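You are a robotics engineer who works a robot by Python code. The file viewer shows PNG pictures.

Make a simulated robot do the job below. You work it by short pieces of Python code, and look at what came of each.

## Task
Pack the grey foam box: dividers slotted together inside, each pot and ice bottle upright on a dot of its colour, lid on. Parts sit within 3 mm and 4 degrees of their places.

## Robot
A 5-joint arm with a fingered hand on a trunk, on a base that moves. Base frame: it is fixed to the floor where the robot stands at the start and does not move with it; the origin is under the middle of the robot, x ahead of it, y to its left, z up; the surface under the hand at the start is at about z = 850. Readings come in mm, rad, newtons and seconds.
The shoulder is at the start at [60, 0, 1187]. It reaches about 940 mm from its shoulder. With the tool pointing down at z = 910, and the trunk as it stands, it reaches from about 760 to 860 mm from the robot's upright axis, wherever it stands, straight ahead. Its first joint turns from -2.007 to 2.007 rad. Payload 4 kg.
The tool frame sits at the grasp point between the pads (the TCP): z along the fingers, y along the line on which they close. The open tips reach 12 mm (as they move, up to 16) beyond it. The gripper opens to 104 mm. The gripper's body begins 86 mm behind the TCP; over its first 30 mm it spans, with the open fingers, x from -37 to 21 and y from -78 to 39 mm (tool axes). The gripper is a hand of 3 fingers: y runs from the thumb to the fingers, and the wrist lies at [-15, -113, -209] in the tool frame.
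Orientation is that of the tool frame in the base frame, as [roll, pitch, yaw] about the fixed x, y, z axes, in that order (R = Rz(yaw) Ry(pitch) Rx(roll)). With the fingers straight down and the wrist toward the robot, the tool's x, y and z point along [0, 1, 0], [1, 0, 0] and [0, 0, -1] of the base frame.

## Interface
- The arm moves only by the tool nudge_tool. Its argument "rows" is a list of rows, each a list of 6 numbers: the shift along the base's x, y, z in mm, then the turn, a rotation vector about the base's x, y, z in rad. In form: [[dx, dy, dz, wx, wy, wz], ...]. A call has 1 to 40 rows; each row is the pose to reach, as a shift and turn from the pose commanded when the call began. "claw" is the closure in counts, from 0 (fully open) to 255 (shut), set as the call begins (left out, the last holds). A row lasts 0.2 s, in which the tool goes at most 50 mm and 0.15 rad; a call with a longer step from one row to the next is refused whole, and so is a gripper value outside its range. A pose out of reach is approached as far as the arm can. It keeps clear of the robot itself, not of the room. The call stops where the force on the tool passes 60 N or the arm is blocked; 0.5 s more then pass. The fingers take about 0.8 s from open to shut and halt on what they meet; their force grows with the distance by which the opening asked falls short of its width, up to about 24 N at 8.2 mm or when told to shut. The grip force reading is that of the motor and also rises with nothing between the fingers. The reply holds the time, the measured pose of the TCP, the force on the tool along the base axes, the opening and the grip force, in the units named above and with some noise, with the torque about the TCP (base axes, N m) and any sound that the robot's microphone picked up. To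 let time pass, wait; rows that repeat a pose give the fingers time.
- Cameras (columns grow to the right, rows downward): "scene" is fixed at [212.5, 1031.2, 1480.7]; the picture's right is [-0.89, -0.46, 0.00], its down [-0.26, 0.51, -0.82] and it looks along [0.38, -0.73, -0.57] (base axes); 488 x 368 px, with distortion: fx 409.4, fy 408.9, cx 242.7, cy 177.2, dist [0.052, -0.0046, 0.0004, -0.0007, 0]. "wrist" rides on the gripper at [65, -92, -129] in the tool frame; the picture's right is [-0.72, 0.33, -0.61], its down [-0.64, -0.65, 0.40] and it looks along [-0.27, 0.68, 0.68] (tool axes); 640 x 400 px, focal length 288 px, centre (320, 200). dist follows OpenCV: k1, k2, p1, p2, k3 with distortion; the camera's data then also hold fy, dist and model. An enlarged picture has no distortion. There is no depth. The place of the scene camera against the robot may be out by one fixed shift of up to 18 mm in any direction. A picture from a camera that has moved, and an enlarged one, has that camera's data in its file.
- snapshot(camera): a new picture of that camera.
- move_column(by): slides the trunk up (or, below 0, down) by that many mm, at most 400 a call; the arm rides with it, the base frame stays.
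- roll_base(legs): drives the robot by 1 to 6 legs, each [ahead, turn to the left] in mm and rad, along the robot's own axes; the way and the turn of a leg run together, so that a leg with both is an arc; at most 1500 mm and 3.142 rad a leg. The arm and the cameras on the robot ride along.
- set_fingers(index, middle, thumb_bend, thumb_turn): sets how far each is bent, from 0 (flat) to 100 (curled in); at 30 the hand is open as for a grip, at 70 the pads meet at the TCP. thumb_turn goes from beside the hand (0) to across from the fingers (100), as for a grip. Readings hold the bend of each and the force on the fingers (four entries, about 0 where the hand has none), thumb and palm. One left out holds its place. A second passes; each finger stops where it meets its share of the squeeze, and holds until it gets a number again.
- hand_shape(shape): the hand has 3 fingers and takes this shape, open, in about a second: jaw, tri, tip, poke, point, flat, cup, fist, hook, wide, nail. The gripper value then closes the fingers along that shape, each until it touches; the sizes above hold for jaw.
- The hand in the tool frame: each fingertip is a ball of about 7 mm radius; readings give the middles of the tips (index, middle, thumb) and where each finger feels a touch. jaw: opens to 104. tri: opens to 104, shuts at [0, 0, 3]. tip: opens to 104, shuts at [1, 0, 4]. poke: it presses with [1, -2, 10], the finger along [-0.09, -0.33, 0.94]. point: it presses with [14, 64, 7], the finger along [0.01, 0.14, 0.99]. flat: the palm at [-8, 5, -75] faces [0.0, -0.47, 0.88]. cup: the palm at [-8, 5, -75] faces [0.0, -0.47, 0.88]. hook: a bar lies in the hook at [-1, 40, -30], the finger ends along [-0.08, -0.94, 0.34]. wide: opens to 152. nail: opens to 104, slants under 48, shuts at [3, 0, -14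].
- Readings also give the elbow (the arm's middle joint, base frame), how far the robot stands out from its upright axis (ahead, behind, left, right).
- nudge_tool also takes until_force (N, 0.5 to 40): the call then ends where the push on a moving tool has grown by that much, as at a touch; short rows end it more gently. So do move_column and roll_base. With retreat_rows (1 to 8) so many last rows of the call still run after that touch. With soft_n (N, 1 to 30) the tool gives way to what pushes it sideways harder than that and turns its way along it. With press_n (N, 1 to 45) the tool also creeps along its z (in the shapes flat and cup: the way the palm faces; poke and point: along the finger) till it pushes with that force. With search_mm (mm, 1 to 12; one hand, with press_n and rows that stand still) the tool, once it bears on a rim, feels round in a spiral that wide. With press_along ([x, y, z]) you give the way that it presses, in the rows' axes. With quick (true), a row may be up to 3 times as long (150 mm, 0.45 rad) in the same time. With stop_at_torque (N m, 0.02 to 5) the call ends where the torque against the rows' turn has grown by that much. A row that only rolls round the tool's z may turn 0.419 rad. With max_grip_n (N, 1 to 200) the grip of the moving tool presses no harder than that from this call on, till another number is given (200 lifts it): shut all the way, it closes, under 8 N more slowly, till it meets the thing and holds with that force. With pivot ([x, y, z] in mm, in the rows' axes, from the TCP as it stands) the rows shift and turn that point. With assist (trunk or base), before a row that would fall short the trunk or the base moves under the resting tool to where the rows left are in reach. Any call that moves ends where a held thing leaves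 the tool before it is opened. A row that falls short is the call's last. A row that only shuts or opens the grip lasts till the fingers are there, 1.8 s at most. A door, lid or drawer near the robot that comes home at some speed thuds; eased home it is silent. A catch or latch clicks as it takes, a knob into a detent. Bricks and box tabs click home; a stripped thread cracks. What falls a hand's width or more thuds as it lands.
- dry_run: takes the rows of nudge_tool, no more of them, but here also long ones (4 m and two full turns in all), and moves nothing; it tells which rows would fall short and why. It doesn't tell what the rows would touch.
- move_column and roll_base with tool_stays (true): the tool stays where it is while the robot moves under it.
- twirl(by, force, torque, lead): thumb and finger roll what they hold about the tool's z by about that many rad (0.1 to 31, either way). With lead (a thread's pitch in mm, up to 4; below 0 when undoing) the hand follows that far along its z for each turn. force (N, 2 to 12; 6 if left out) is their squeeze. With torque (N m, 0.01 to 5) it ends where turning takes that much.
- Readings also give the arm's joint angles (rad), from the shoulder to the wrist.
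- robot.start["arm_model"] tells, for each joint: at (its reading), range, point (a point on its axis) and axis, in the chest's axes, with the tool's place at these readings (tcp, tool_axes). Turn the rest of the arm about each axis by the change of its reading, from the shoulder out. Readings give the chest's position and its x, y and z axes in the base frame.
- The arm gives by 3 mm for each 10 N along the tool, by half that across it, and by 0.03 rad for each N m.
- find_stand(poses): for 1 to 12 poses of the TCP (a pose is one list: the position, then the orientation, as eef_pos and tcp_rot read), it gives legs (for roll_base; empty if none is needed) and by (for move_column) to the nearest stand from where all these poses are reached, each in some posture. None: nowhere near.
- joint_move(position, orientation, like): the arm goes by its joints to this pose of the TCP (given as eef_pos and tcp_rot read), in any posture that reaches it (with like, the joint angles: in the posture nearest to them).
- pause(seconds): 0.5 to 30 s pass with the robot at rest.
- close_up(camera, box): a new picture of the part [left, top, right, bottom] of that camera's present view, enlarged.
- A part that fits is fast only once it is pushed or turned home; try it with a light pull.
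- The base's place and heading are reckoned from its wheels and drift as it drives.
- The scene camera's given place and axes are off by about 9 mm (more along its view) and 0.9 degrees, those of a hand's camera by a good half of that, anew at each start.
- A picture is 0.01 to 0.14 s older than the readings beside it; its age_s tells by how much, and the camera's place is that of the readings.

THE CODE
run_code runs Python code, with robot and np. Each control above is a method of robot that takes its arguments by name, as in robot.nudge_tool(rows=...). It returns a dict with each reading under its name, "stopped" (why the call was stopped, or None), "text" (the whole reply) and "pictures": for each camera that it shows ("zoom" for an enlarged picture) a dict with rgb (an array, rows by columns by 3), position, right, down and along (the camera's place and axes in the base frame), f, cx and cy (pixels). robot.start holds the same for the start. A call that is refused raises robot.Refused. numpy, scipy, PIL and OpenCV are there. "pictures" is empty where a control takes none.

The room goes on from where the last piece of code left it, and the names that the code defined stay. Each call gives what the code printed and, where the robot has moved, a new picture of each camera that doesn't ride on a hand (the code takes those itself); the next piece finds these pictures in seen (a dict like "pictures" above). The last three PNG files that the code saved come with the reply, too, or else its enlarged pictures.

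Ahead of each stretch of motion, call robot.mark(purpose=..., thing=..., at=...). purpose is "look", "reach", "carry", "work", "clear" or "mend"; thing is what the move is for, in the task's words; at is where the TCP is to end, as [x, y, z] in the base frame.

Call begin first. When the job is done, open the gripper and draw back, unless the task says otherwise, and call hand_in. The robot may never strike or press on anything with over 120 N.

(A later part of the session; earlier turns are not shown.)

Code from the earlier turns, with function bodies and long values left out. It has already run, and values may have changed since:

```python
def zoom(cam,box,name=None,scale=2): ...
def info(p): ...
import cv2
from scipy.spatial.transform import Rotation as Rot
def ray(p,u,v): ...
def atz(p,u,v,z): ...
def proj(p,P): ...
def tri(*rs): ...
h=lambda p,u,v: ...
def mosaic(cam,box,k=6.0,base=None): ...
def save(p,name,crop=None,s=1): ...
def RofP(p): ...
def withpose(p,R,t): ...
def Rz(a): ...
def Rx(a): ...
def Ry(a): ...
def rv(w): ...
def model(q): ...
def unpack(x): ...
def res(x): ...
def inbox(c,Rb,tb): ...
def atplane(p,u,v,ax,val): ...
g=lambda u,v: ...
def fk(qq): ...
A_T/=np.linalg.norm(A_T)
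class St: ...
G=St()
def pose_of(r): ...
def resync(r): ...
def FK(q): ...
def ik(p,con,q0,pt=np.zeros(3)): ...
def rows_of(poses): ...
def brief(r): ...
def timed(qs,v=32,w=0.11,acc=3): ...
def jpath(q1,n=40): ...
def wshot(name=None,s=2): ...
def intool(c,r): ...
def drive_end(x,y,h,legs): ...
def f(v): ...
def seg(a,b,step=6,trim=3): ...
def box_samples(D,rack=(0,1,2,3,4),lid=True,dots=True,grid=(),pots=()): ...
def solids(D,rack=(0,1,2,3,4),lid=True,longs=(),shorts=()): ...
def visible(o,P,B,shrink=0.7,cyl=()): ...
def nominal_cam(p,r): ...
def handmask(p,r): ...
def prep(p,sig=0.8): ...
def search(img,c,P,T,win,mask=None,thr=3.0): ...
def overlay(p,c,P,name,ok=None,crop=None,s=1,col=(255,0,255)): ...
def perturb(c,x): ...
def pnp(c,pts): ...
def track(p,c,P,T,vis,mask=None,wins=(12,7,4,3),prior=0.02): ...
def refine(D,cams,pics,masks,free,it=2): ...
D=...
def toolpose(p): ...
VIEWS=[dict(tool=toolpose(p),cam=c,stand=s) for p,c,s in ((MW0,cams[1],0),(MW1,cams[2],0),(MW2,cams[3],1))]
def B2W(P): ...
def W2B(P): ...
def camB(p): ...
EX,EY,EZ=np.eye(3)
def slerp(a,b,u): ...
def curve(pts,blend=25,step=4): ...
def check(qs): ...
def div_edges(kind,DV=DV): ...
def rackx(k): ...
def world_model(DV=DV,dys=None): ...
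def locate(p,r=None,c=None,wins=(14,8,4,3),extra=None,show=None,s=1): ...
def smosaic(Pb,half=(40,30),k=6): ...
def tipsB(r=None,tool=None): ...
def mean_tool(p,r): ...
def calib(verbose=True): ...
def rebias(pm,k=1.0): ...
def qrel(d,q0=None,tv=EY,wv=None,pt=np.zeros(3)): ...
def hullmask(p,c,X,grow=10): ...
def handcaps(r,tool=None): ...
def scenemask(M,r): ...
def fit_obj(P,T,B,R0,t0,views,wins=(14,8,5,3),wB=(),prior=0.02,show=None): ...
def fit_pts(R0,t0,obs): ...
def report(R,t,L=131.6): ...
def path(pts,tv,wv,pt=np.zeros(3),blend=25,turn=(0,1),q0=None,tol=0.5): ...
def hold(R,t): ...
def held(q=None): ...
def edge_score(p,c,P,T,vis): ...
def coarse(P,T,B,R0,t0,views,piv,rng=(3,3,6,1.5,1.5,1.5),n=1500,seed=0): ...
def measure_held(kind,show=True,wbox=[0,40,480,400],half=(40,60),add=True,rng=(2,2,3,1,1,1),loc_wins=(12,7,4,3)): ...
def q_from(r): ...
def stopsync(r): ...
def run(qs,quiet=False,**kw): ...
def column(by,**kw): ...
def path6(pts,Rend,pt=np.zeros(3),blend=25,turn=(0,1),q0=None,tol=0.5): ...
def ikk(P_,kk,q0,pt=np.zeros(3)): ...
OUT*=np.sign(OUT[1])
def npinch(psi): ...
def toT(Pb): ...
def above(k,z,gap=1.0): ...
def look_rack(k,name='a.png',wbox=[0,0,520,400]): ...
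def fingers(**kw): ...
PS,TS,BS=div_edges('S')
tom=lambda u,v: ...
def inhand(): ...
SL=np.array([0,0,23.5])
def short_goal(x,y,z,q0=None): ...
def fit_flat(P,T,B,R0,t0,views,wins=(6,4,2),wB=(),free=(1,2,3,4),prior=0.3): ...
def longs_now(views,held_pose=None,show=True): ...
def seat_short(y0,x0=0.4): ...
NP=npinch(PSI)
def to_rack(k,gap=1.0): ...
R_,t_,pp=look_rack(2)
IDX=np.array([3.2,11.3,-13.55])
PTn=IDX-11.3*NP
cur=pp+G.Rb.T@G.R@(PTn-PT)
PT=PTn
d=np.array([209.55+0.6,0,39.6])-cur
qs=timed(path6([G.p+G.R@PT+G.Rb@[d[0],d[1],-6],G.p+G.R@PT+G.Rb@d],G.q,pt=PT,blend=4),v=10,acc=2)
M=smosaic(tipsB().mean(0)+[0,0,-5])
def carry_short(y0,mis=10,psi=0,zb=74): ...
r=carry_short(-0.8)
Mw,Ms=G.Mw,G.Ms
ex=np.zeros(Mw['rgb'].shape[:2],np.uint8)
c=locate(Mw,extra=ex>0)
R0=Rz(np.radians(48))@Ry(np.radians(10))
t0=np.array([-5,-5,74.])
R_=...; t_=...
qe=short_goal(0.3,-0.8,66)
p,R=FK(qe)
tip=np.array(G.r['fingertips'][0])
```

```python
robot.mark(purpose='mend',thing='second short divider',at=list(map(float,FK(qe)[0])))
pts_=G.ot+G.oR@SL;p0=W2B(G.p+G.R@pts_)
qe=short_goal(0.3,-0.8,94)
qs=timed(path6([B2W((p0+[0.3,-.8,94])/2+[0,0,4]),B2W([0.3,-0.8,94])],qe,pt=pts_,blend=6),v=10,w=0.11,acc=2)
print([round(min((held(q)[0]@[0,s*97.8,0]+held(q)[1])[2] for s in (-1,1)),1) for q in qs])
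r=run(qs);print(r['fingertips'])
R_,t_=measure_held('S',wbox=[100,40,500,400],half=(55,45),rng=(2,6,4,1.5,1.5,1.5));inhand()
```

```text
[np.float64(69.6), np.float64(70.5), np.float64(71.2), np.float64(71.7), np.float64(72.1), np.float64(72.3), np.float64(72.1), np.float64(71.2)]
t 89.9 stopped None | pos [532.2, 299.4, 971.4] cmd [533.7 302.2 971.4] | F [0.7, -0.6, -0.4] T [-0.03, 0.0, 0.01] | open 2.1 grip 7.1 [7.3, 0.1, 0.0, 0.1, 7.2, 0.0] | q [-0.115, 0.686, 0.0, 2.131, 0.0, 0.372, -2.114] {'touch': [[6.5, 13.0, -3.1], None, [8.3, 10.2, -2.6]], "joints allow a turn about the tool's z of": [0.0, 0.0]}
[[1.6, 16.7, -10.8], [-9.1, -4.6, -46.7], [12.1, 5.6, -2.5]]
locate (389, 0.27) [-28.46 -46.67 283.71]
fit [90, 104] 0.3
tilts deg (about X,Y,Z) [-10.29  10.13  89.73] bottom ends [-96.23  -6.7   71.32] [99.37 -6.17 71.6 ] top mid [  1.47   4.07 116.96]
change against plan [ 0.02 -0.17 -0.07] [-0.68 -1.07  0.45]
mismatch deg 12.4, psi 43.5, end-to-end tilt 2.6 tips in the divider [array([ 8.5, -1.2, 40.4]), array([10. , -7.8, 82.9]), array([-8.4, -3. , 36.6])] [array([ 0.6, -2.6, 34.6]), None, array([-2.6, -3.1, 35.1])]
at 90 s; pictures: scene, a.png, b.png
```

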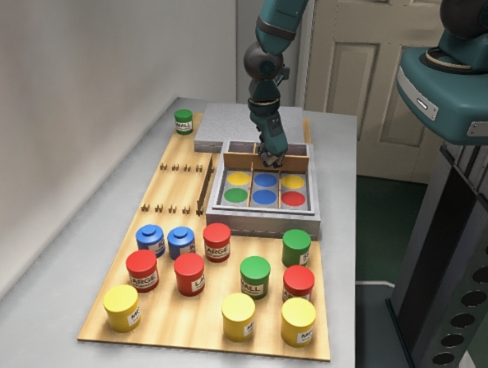

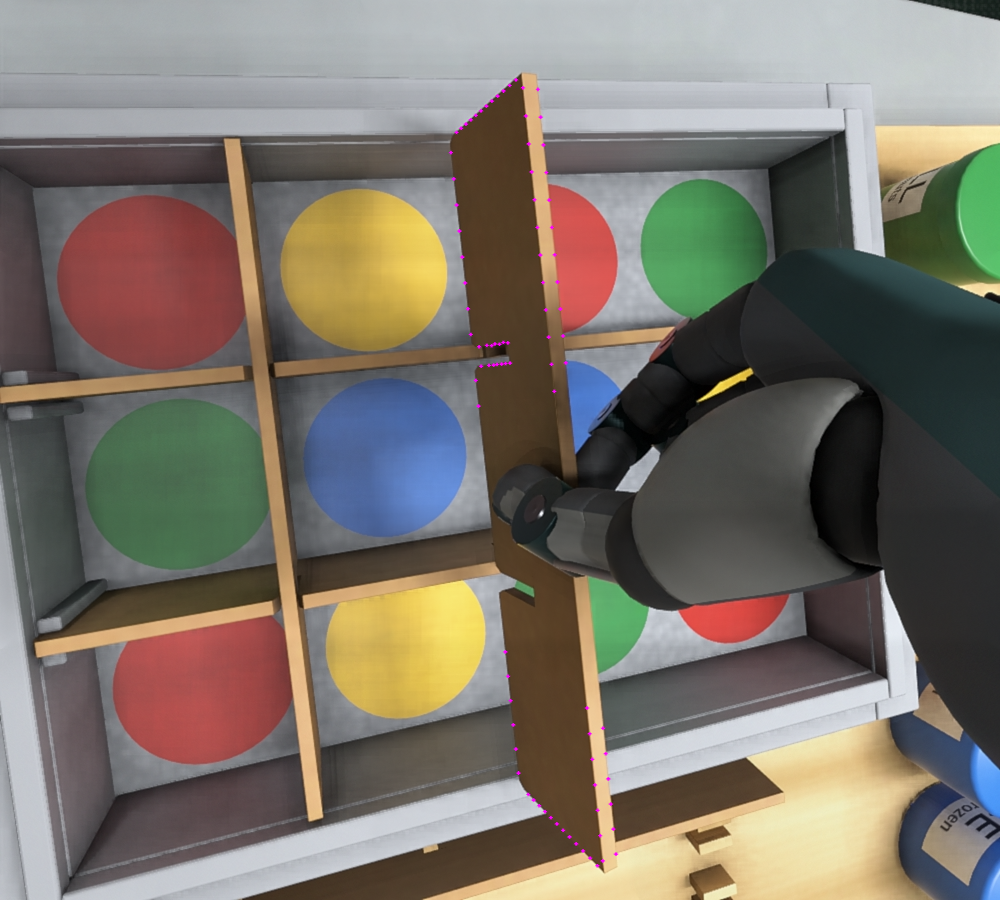

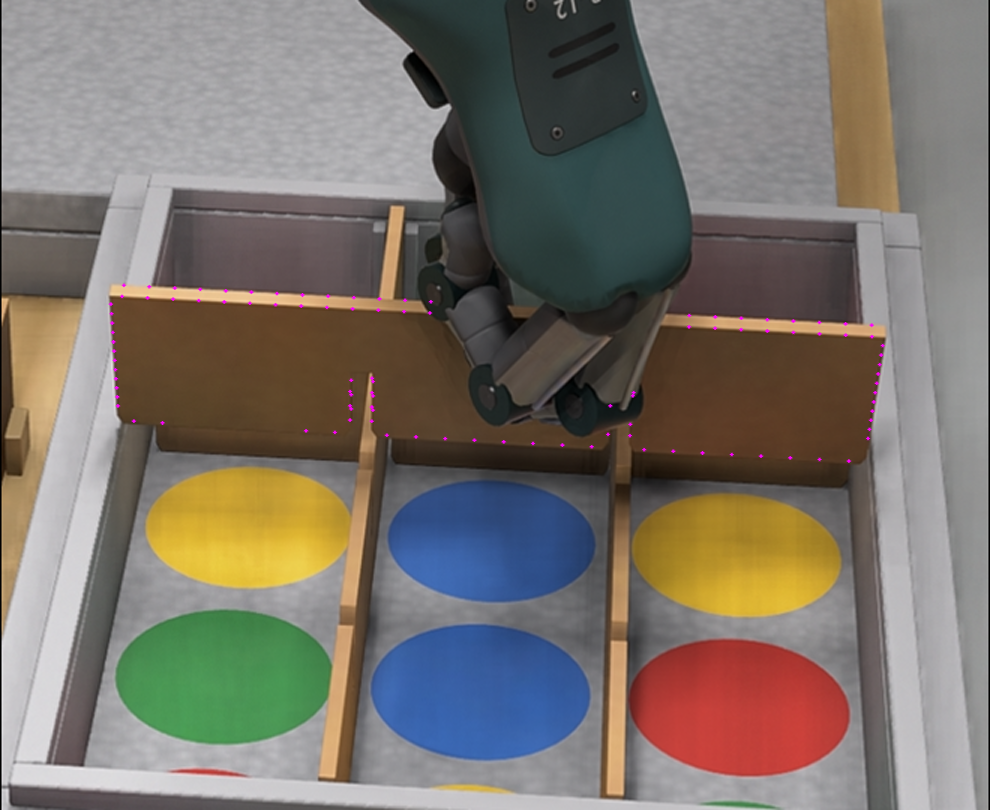

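```python
robot.mark(purpose='carry',thing='second short divider',at=list(map(float,G.p-[0,0,36])))
pts_=G.ot+G.oR@SL
qs=path([B2W([0.4,-0.6,90]),B2W([0.4,-0.3,65]),B2W([0.4,-1.0,57.5])],G.oR[:,1],-G.Rb[:,0],pt=pts_,blend=1.5,turn=(0,.15))
r=run(timed(qs,v=4,acc=2),until_force=2.5)
R_,t_=measure_held('S',wbox=[100,40,500,400],half=(55,45),rng=(2,3,3,1,1,1));inhand();print('slot tops',[(R_@[0,y,23.5]+t_).round(1) for y in (-33.7,33.7)])
```

```text
t 92.5 stopped None | pos [532.7, 301.5, 933.7] cmd [532.6 301.9 934.4] | F [1.4, 0.7, -0.7] T [0.02, -0.02, -0.01] | open 2.1 grip 6.6 [7.1, 0.1, 0.0, 0.0, 7.3, 0.0] | q [-0.117, 0.792, 0.0, 2.098, 0.0, 0.297, -2.11] {'touch': [[5.7, 13.2, -4.3], None, [7.9, 9.5, -3.7]], "joints allow a turn about the tool's z of": [0.0, 0.0]}
locate (318, 0.27) [-31.02 -46.33 246.56]
fit [88, 87] 0.21
tilts deg (about X,Y,Z) [-10.9    9.57  89.51] bottom ends [-98.46  -6.24  33.25] [97.12 -6.13 36.13] top mid [-1.35  4.35 80.18]
change against plan [ 0.58 -0.5   0.35] [ 0.73  0.68 -0.41]
mismatch deg 12.4, psi 43.7, end-to-end tilt 3.4 tips in the divider [array([ 8.4, -2.9, 40.3]), array([  9.9, -10.1,  82.8]), array([-8.5, -4.6, 36.6])] [array([ 1.5, -4.2, 35.6]), None, array([-2.7, -5. , 36.4])]
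slot tops [array([32.7, -0.9, 58.1]), array([-34.7,  -0.9,  57.1])]
at 93 s; pictures: scene, a.png, b.png
```

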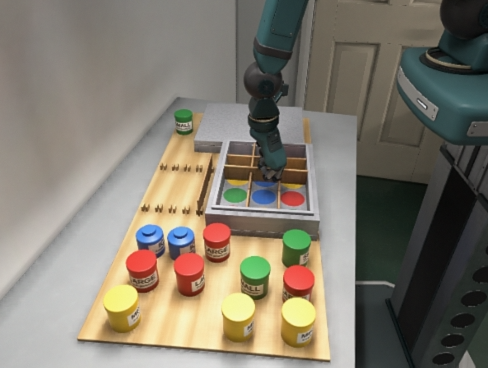

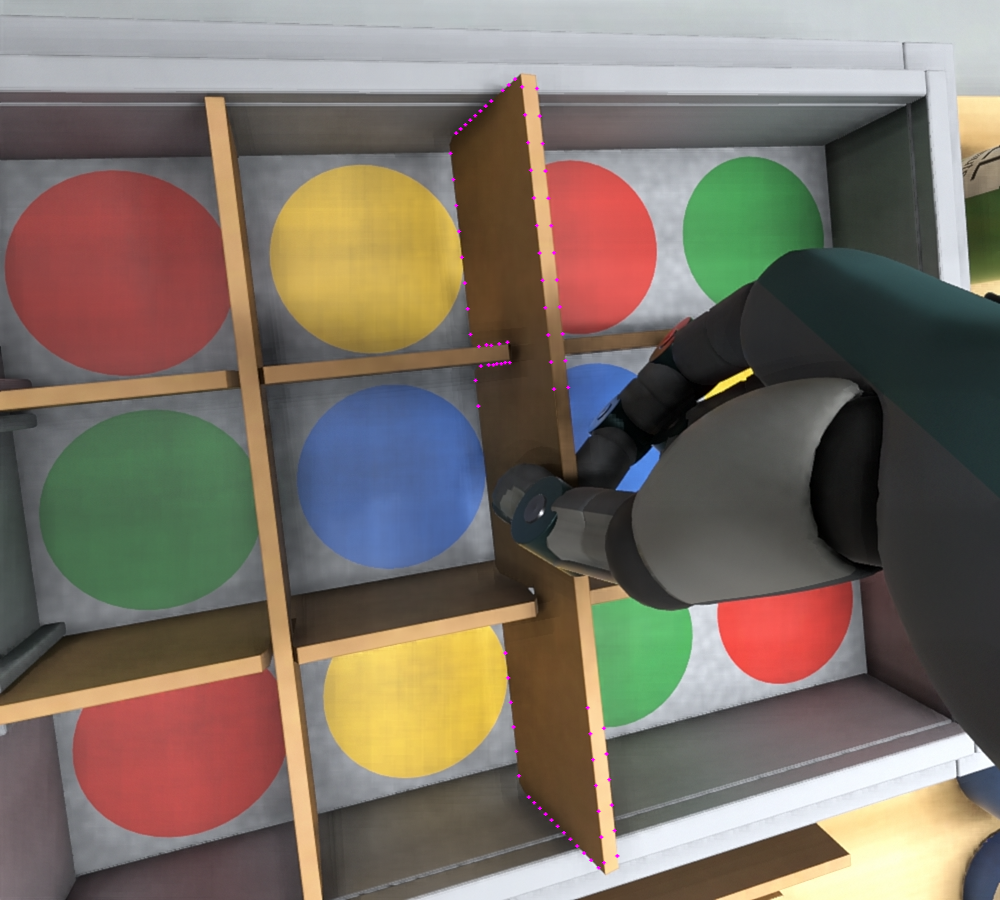

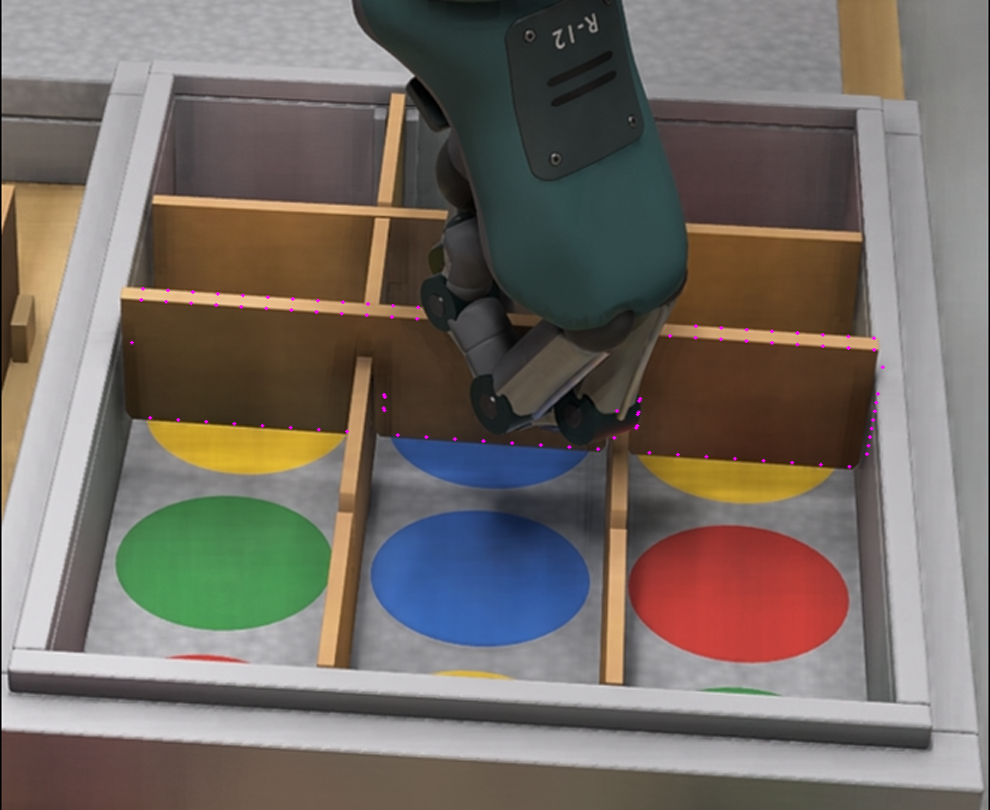

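```python
robot.mark(purpose='clear',thing='second short divider',at=list(map(float,G.p+[0,0,30])))
r=fingers(thumb_bend=67)
Mw=mosaic('wrist',[100,40,500,400],k=2.5);save(Mw,'a.png');Ms=smosaic([0,0,50],half=(55,45));save(Ms,'b.png',s=1.5)
```

```text
t 93.6 stopped None | pos [532.7, 301.7, 933.8] cmd [532.6 301.9 934.4] | F [0.3, -0.7, -0.2] T [-0.01, -0.03, 0.0] | open 18.9 grip 0.1 [0.0, 0.0, 0.0, 0.0, 0.1, 0.0] | q [-0.117, 0.791, 0.0, 2.098, 0.0, 0.297, -2.11] {'mean force': [-0.19, -0.12, -0.05]}
[[1.6, 16.7, -10.8], [-9.1, -4.6, -46.7], [-0.1, -13.2, 4.4]] [72.0, 93.0, 67.0, 100.0] along 5.8 normal 33.0 x 1.7
at 94 s; pictures: scene, a.png, b.png
```

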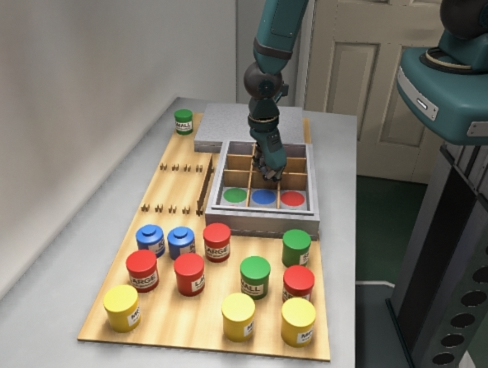

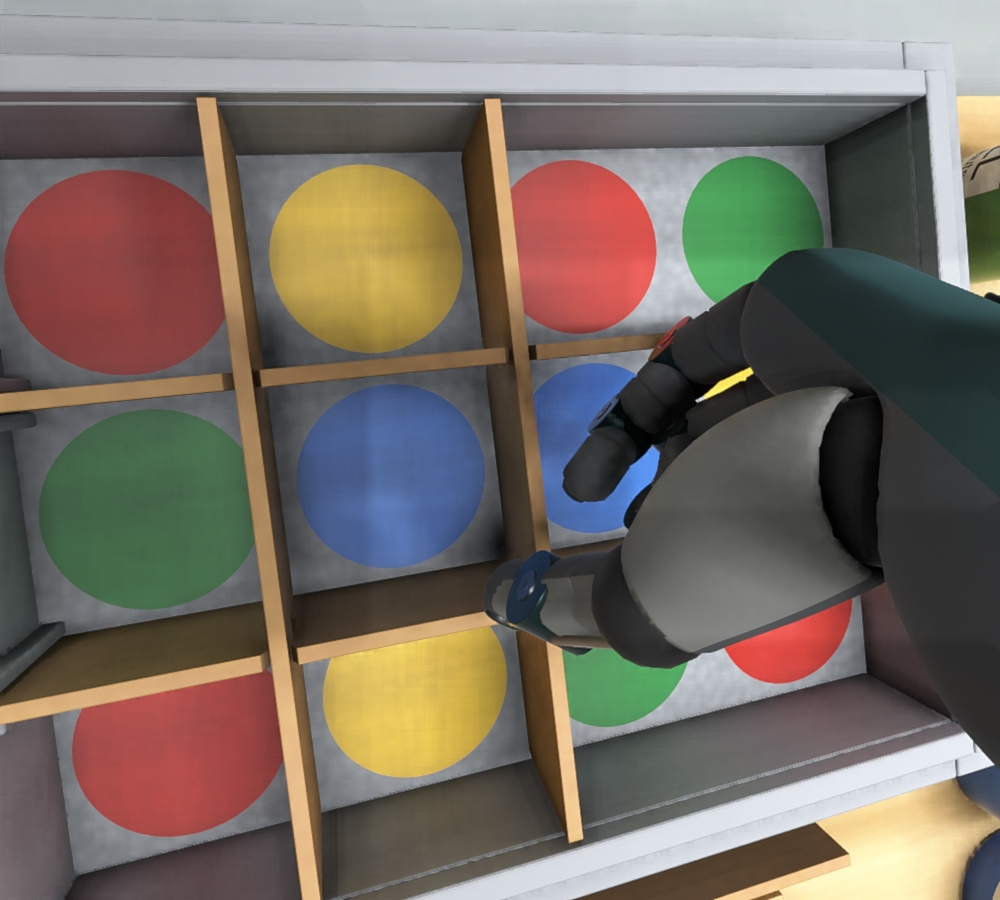

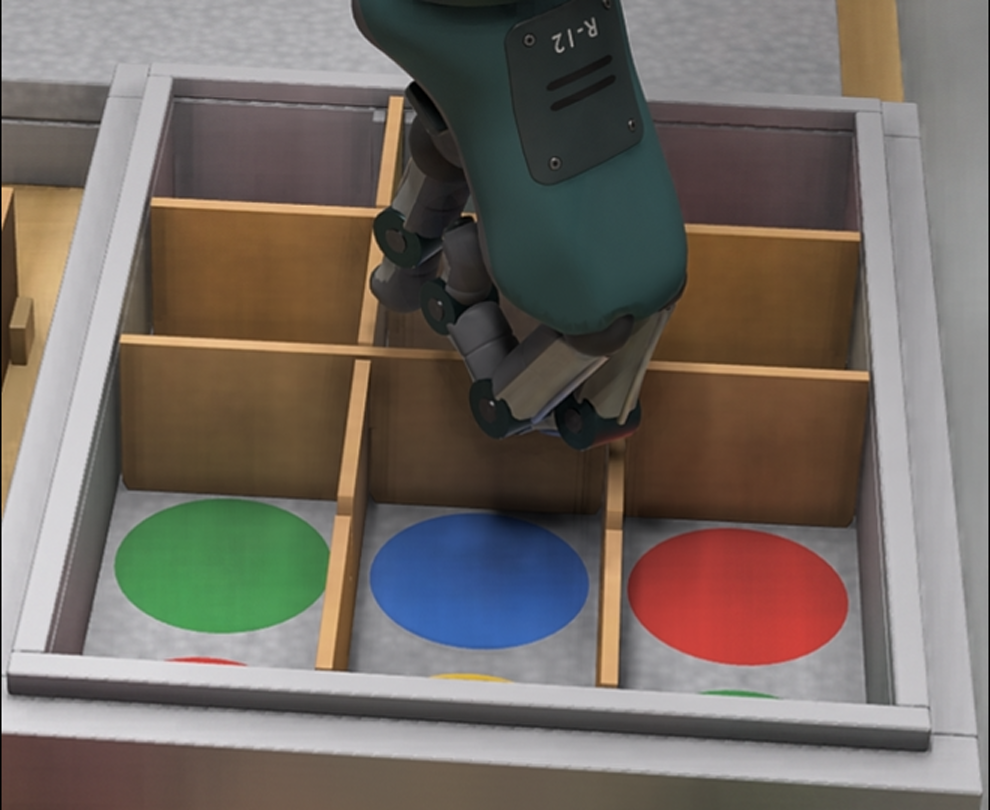

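```python
G.shorts=[-68.5,-0.8];G.ocam=None
IDX=np.array([3.0,14.4,-13.7]);PT=IDX-11.3*NP
q0=G.q.copy();q0[6]+=2.1
qe,e,ea=ik(above(0,78,0.8),[(A_T,-EZ),(NP,G.Rb[:,0])],q0,PT);print(qe,e)
p0=W2B(G.p+G.R@PT)
robot.mark(purpose='reach',thing='third short divider',at=list(map(float,above(0,39))))
qs=timed(path6([B2W([p0[0],p0[1],100]),above(0,100,.8),above(0,78,.8)],qe,pt=PT,blend=[18,20],turn=(.12,.95)),v=22,w=0.14,acc=4)
r=run(qs[:3]+[]) if False else None
if check(qs): r=run(qs,claw=218)
print(r['fingertips'])
r=fingers(thumb_bend=66,thumb_turn=100)
R_,t_,pp=look_rack(0)
```

```text
[ 0.04  1.02  0.    1.5   0.    0.62 -0.03] 0.00010228613716960856
21 rows: every row is in reach
t 98.2 stopped None | pos [648.0, 345.4, 937.9] cmd [647.7 346.  937.3] | F [-0.1, 0.3, 0.7] T [0.0, 0.0, -0.02] | open 14.4 grip 0.0 [0.1, 0.1, 0.0, 0.0, 0.1, 0.0] | q [0.042, 1.018, 0.0, 1.496, 0.0, 0.63, -0.035] {"joints allow a turn about the tool's z of": [0.0, 0.0]}
[[3.3, 15.8, -13.4], [-9.1, -4.6, -46.7], [2.1, -16.2, -15.3]]
t 99.5 stopped None | pos [647.9, 345.3, 937.9] cmd [647.7 346.  937.3] | F [0.4, 0.6, -0.2] T [-0.01, -0.02, -0.01] | open 8.4 grip 0.0 [0.0, 0.0, 0.0, 0.0, 0.1, 0.0] | q [0.042, 1.018, 0.0, 1.496, 0.0, 0.628, -0.035] {'mean force': [0.1, -0.07, 0.17]}
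[[3.3, 15.8, -13.4], [-9.1, -4.6, -46.7], [2.5, -5.8, -2.0]] [73.0, 93.0, 66.0, 100.0] along 3.9 normal 24.1 x 0.8
locate (229, 0.25) [132.55  66.89 247.56]
fit [23, 66] 0.2
tilts deg (about X,Y,Z) [0.12 0.16 0.01] bottom ends [145.42  99.63   1.45] [145.46 -95.97   1.05] top mid [145.57   1.73  47.95]
pinch point by camera [144.62   0.46  79.14] by command [146.9   0.   78. ] normal [1.   0.01 0.  ]
at 99 s; pictures: scene, a.png, c.png, b.png
```

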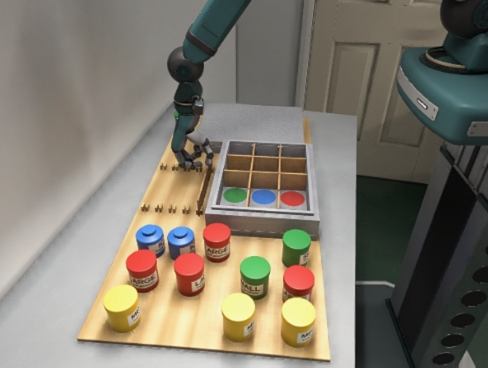

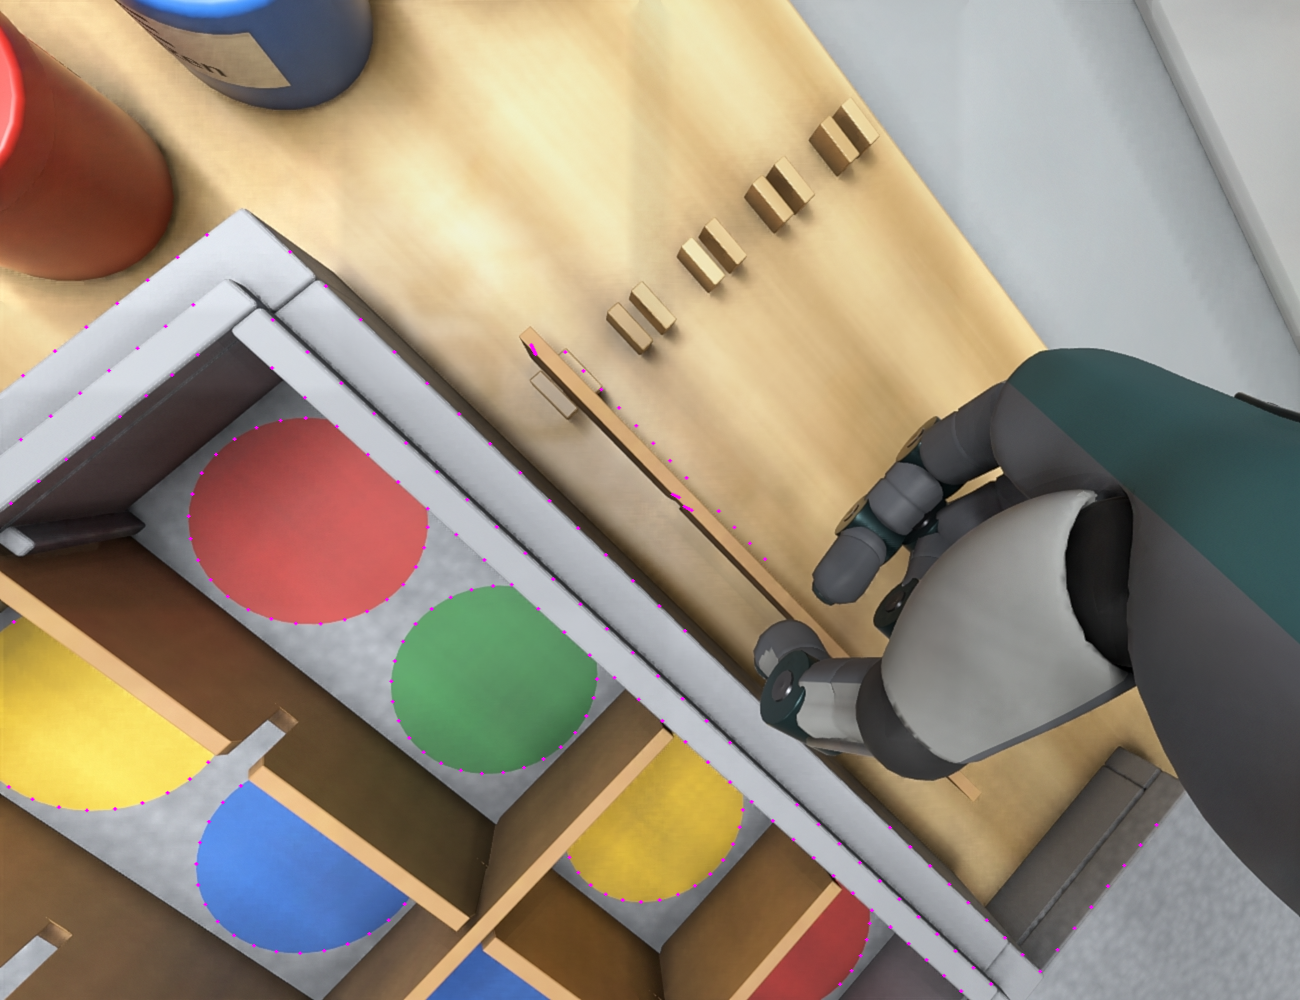

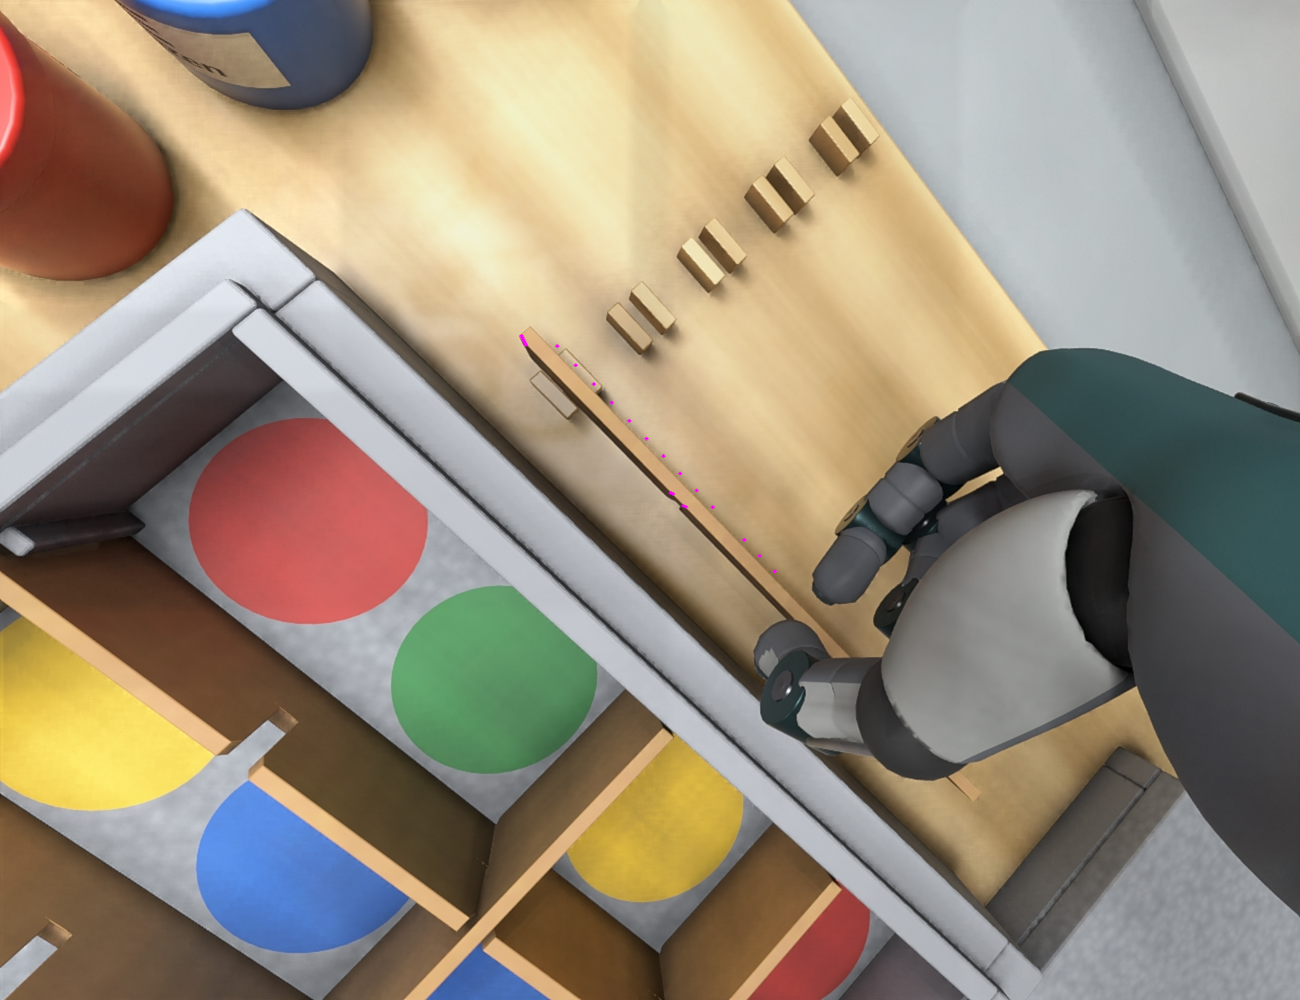

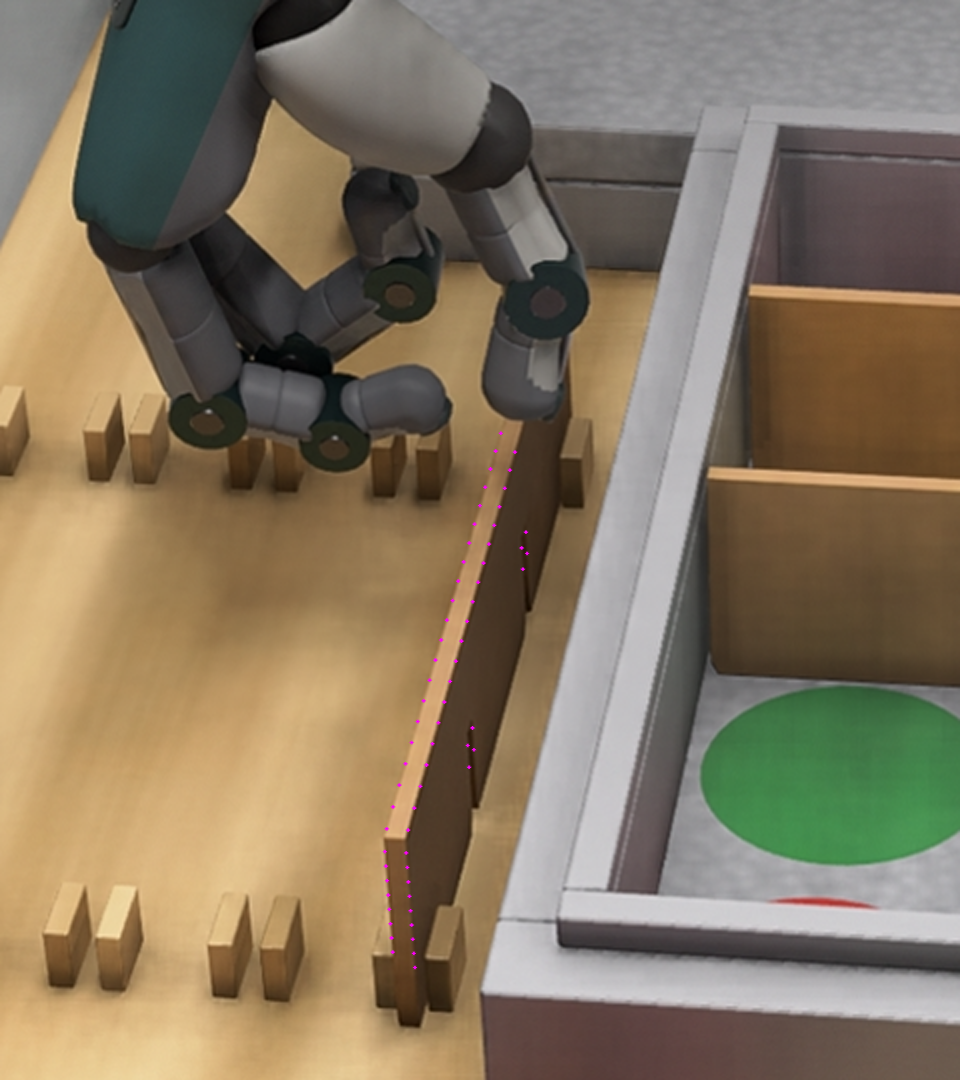

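```python
def box_pose(show='a.png'):
    Ms=smosaic([0,0,40],half=(70,60));P,T=box_samples(D,rack=(),lid=False,dots=G.dots);B=world_model()[2]
    R0,t0=getattr(G,'boxR',np.eye(3)),getattr(G,'boxt',np.zeros(3))
    ok=visible(Ms['position'],P,B,cyl=G.cyl.values())
    R,t,e=fit_flat(P[ok],T[ok],[],R0,t0,[(Ms,Ms,scenemask(Ms,G.r))],wins=(8,4,2),free=(2,3,4),prior=0.02)
    print('box yaw %.2f deg'%np.degrees(Rot.from_matrix(R).as_rotvec()[2]),'shift',t,'res',round(e,2))
    if show: overlay(Ms,Ms,P[ok]@R.T+t,show,s=1.5)
    return R,t
bR,bt=box_pose()
```

```text
box yaw 0.10 deg shift [ 1.6  -0.11  0.  ] res 0.28
at 99 s; pictures: a.png
```

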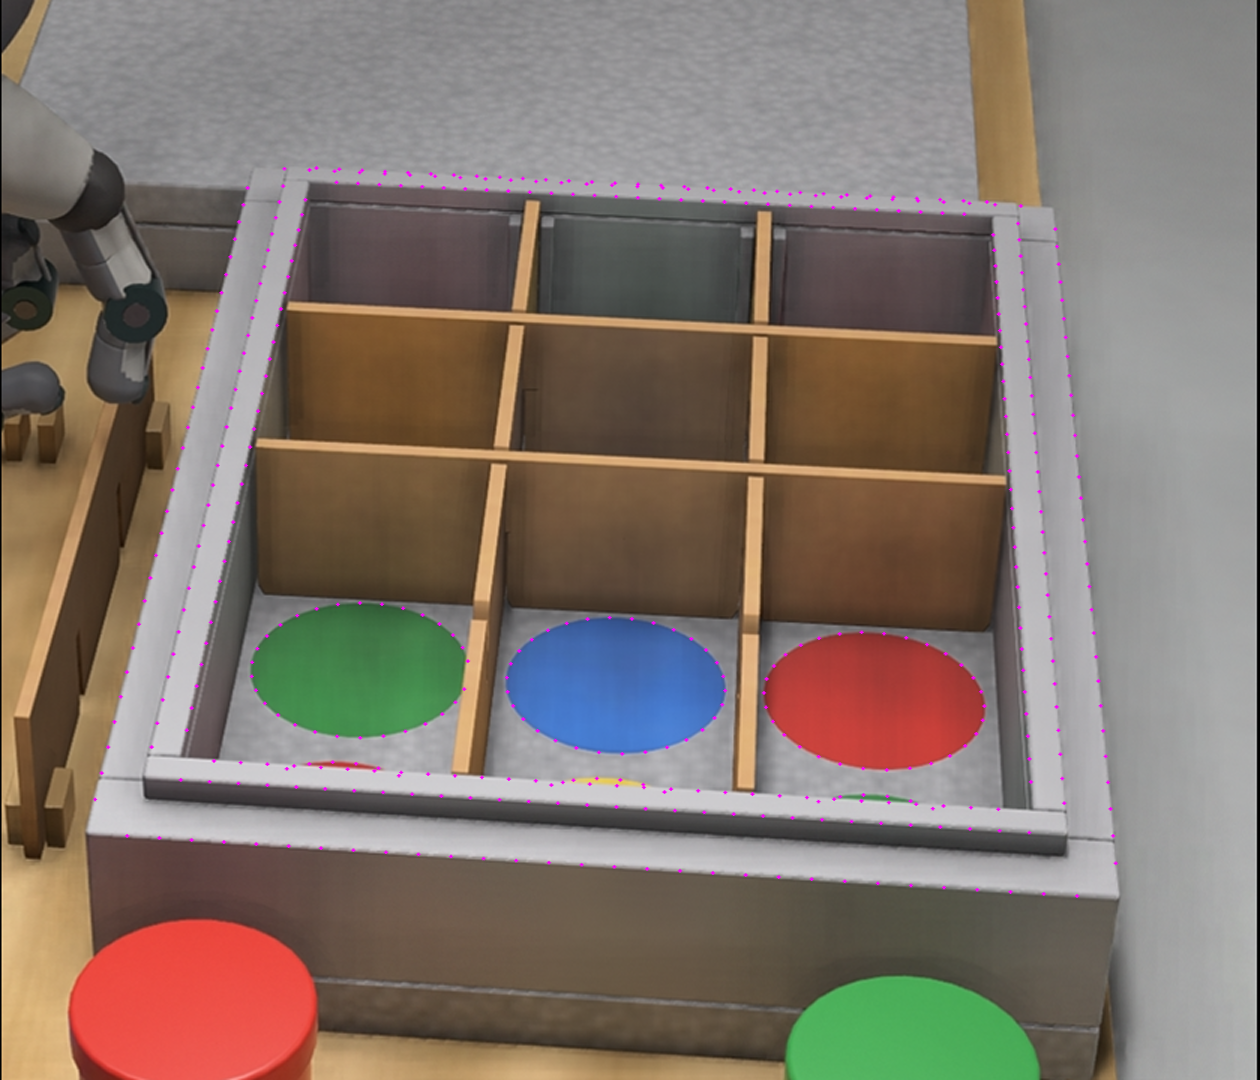

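```python
G.boxR,G.boxt=bR,bt
def BX(P): return G.boxR@np.array(P,float)+G.boxt
def world_model(DV=DV):
    P,T=box_samples(D,rack=(),lid=False,dots=G.dots);Ps=[P];Ts=[T];B=solids(D,rack=(),lid=False)
    for x in G.longs:
        p,t,b=div_edges('L');o=np.array([x,0,D['hf']]);B+=[(lo+o,hi+o) for lo,hi in b]
    for y in G.shorts: B.append(([-98,y-2,18],[98,y+2,64.6]))
    Ps=[P@G.boxR.T+G.boxt];Ts=[T@G.boxR.T];B=[(np.array(lo)+G.boxt,np.array(hi)+G.boxt) for lo,hi in B]
    if G.lid:
        P2,T2=box_samples(D,rack=(),lid=True,dots=False);Ps.append(P2[-120:]);Ts.append(T2[-120:]);B.append(solids(D,rack=(),lid=True)[-1])
    for k in G.rack:
        p,t,b=div_edges('L' if k%2 else 'S',DV);o=np.array([rackx(k),D['dy'],0]);B+=[(lo+o,hi+o) for lo,hi in b]
    return np.vstack(Ps),np.vstack(Ts),B
c=locate(G.Mw);VIEWS[-1]['cam']=c
Rt=RofP(c)@G.HR.T;pp=c['position']-Rt@G.Ht/G.sc+Rt@PT;print(pp)
for i,v in enumerate(VIEWS):
    if v['stand']==1:
        Rt=G.Rb@RofP(v['cam'])@G.HR.T;print(i,G.Rb.T@(B2W(v['cam']['position'])-Rt@G.Ht-v['tool'][0]),end=' ')
d=np.array([145.5+1.0,0.5,39.8])-pp;print(d)
qs=timed(path6([G.p+G.R@PT+G.Rb@[d[0],d[1],-8],G.p+G.R@PT+G.Rb@d],G.q,pt=PT,blend=4),v=10,acc=2)
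r=run(qs,until_force=3)
if max(r['finger forces'])<1.5 and not r['stopped']:
    r=fingers(thumb_bend=81)
wshot('a.png');M=smosaic(tipsB().mean(0)+[0,0,-5]);overlay(M,M,tipsB(),'b.png',s=2.5)
```

```text
locate (209, 0.21) [134.02  67.2  247.51]
[146.21   0.67  79.13]
2 [ 1.11 -0.53  0.71] 3 [-0.42 -0.13 -1.18] 4 [-0.04  0.46  0.69] 5 [ 0.41 -0.    0.18] 6 [-0.26  0.43 -0.25] 7 [0.37 0.35 0.2 ] 8 [0.51 0.57 0.03] 9 [ 0.61  0.27 -0.61] 10 [ 0.09 -0.82 -0.41] 11 [ 0.1  -0.56  0.05] 12 [-0.62  0.17  0.16] 13 [-0.38 -0.62 -0.24] 14 [-1.19  0.05  0.23] 15 [ 0.4  -1.12  1.13] 16 [ 0.14 -0.38  0.57] 17 [-0.86 -1.35  0.2 ] 18 [ 3.16  1.79 -0.06] 19 [-0.    0.58  0.73] 20 [-0.94  1.07  0.78] [  0.29  -0.17 -39.33]
t 101.5 stopped None | pos [648.1, 346.8, 897.0] cmd [648. 346. 898.] | F [0.4, -0.4, 0.6] T [-0.01, 0.03, 0.0] | open 17.1 grip 0.6 [0.0, 0.0, 0.1, 0.0, 0.5, 0.0] | q [0.04, 1.112, 0.0, 1.447, 0.0, 0.585, -0.033] {'touch': [None, None, [5.1, -21.0, 6.2]], "joints allow a turn about the tool's z of": [0.0, 0.0]}
t 102.9 stopped None | pos [646.3, 347.0, 899.5] cmd [648. 346. 898.] | F [-3.0, -1.0, 6.8] T [0.06, -0.05, 0.0] | open 2.3 grip 7.0 [5.2, 0.0, 0.0, 0.0, 9.2, 0.1] | q [0.04, 1.107, 0.0, 1.454, 0.0, 0.581, -0.033] {'mean force': [-1.01, -0.19, 2.27], 'touch': [[7.7, 13.3, -5.6], None, [4.2, 11.3, -4.1]]}
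[[2.7, 17.1, -13.7], [-9.1, -4.6, -46.7], [4.6, 5.0, -1.0]] [72.0, 93.0, 85.0, 100.0] along -2.9 normal 17.3 x -1.9
at 103 s; pictures: scene, a.png, b.png
```

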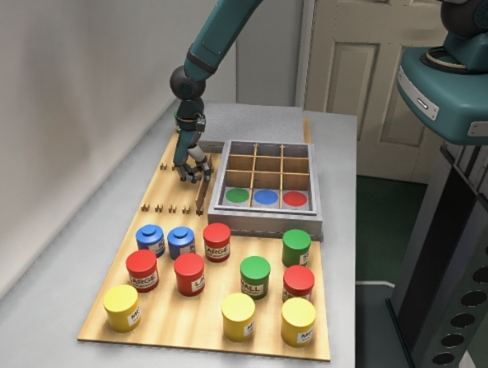

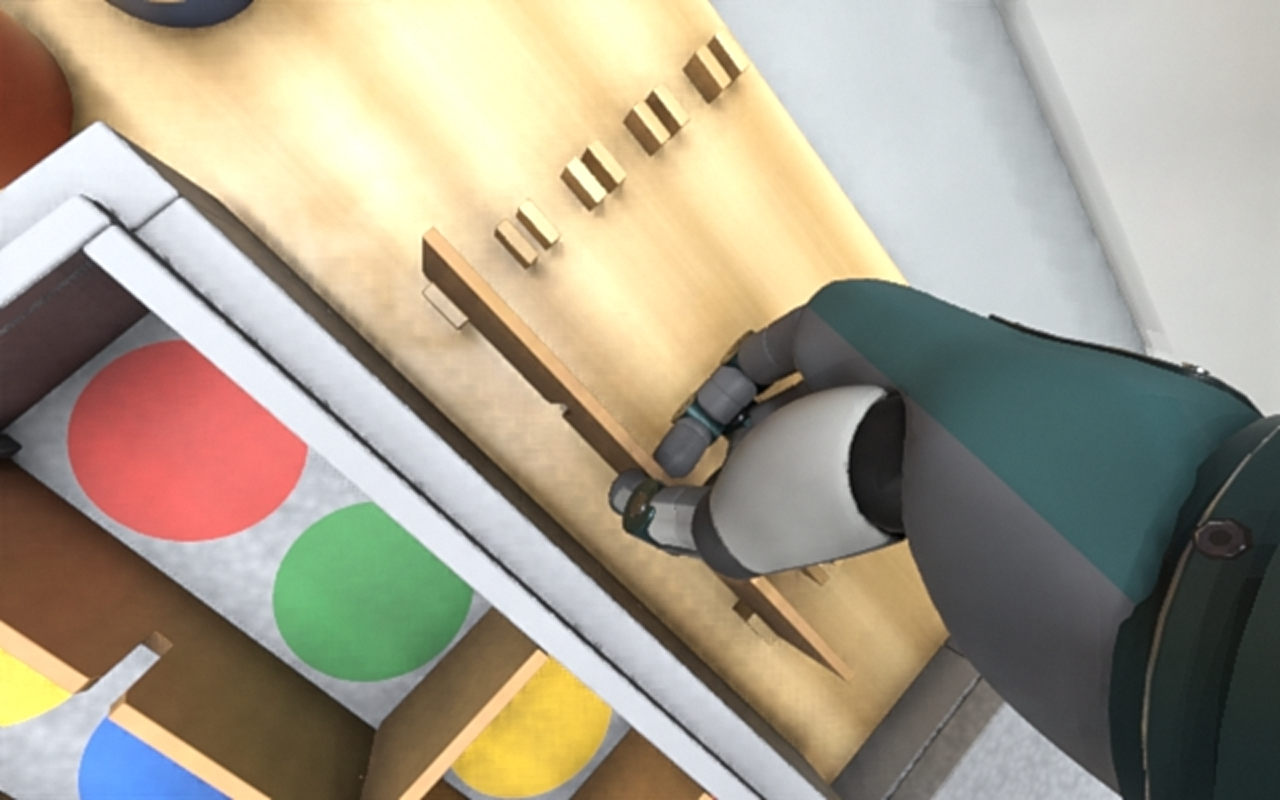

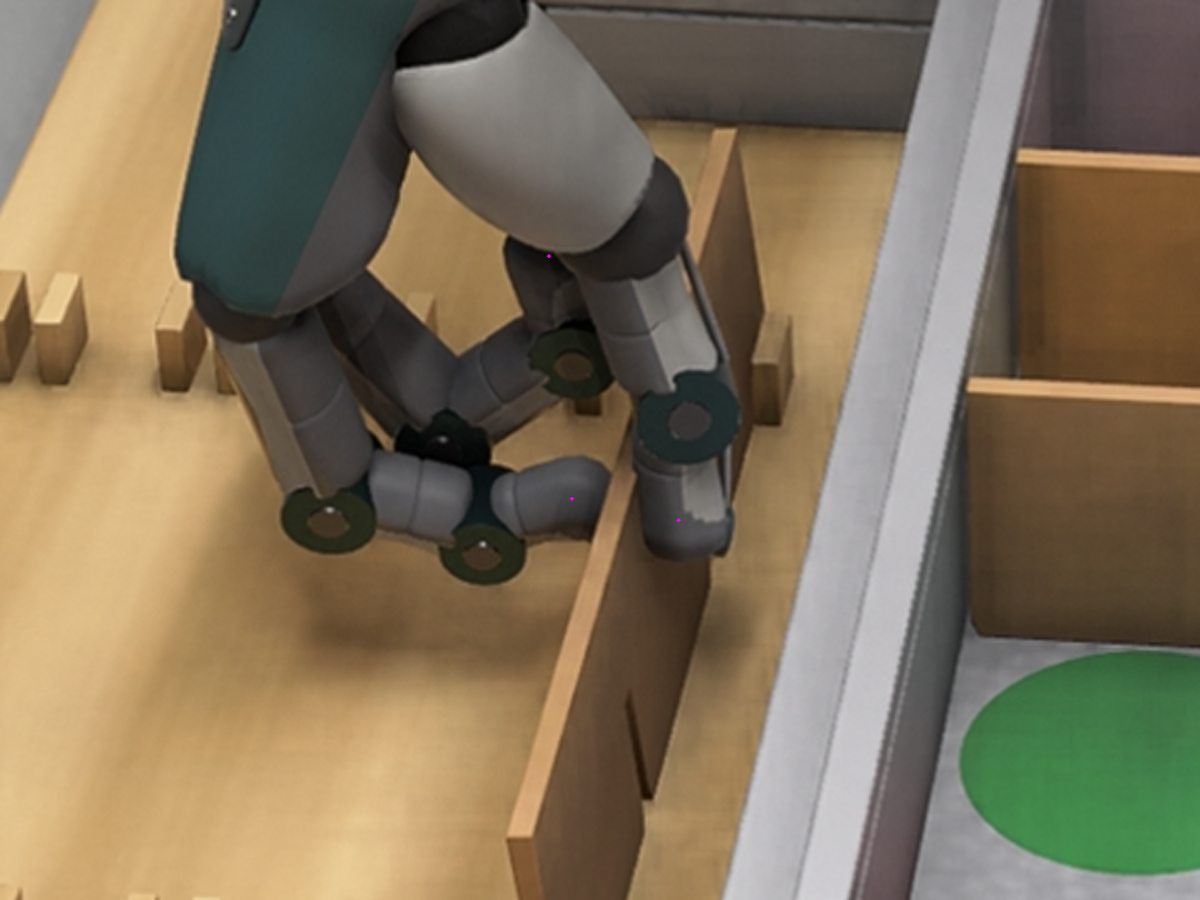

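```python
del VIEWS[18]
def box_pose(show='a.png',guess=None,wins=(8,4,2)):
    Ms=smosaic([0,0,40],half=(70,60));P,T=box_samples(D,rack=(),lid=False,dots=G.dots)
    if guess is not None: G.boxR,G.boxt=guess
    m=scenemask(Ms,G.r);prep(Ms)
    R0,t0=G.boxR,G.boxt;ok=visible(Ms['position'],P@R0.T+t0,world_model()[2],cyl=G.cyl.values())
    uv=proj(Ms,P@R0.T+t0).round().astype(int);ok&=(uv[:,0]>0)&(uv[:,0]<m.shape[1])&(uv[:,1]>0)&(uv[:,1]<m.shape[0]);ok2=ok.copy();ok2[ok]&=~m[uv[ok,1],uv[ok,0]]
    best=max(((edge_score(Ms,Ms,P@(Rz(a)@R0).T+t0+[dx,dy,0],T@(Rz(a)@R0).T,ok2),a,dx,dy) for a in np.radians(np.arange(-1.5,1.6,.5)) for dx in np.arange(-9,9.1,1) for dy in np.arange(-6,6.1,1.5)))
    R,t,e=fit_flat(P[ok],T[ok],[],Rz(best[1])@R0,t0+[best[2],best[3],0],[(Ms,Ms,m)],wins=(4,3,2),free=(2,3,4),prior=0.02)
    print('box yaw %.2f deg'%np.degrees(Rot.from_matrix(R).as_rotvec()[2]),'shift',t,'res',round(e,2))
    if show: overlay(Ms,Ms,P[ok]@R.T+t,show,s=1.5)
    G.boxR,G.boxt=R,t;G.Mb=Ms
box_pose()
```

```text
box yaw 0.18 deg shift [-3.64  0.04  0.  ] res 0.27
at 103 s; pictures: a.png
```

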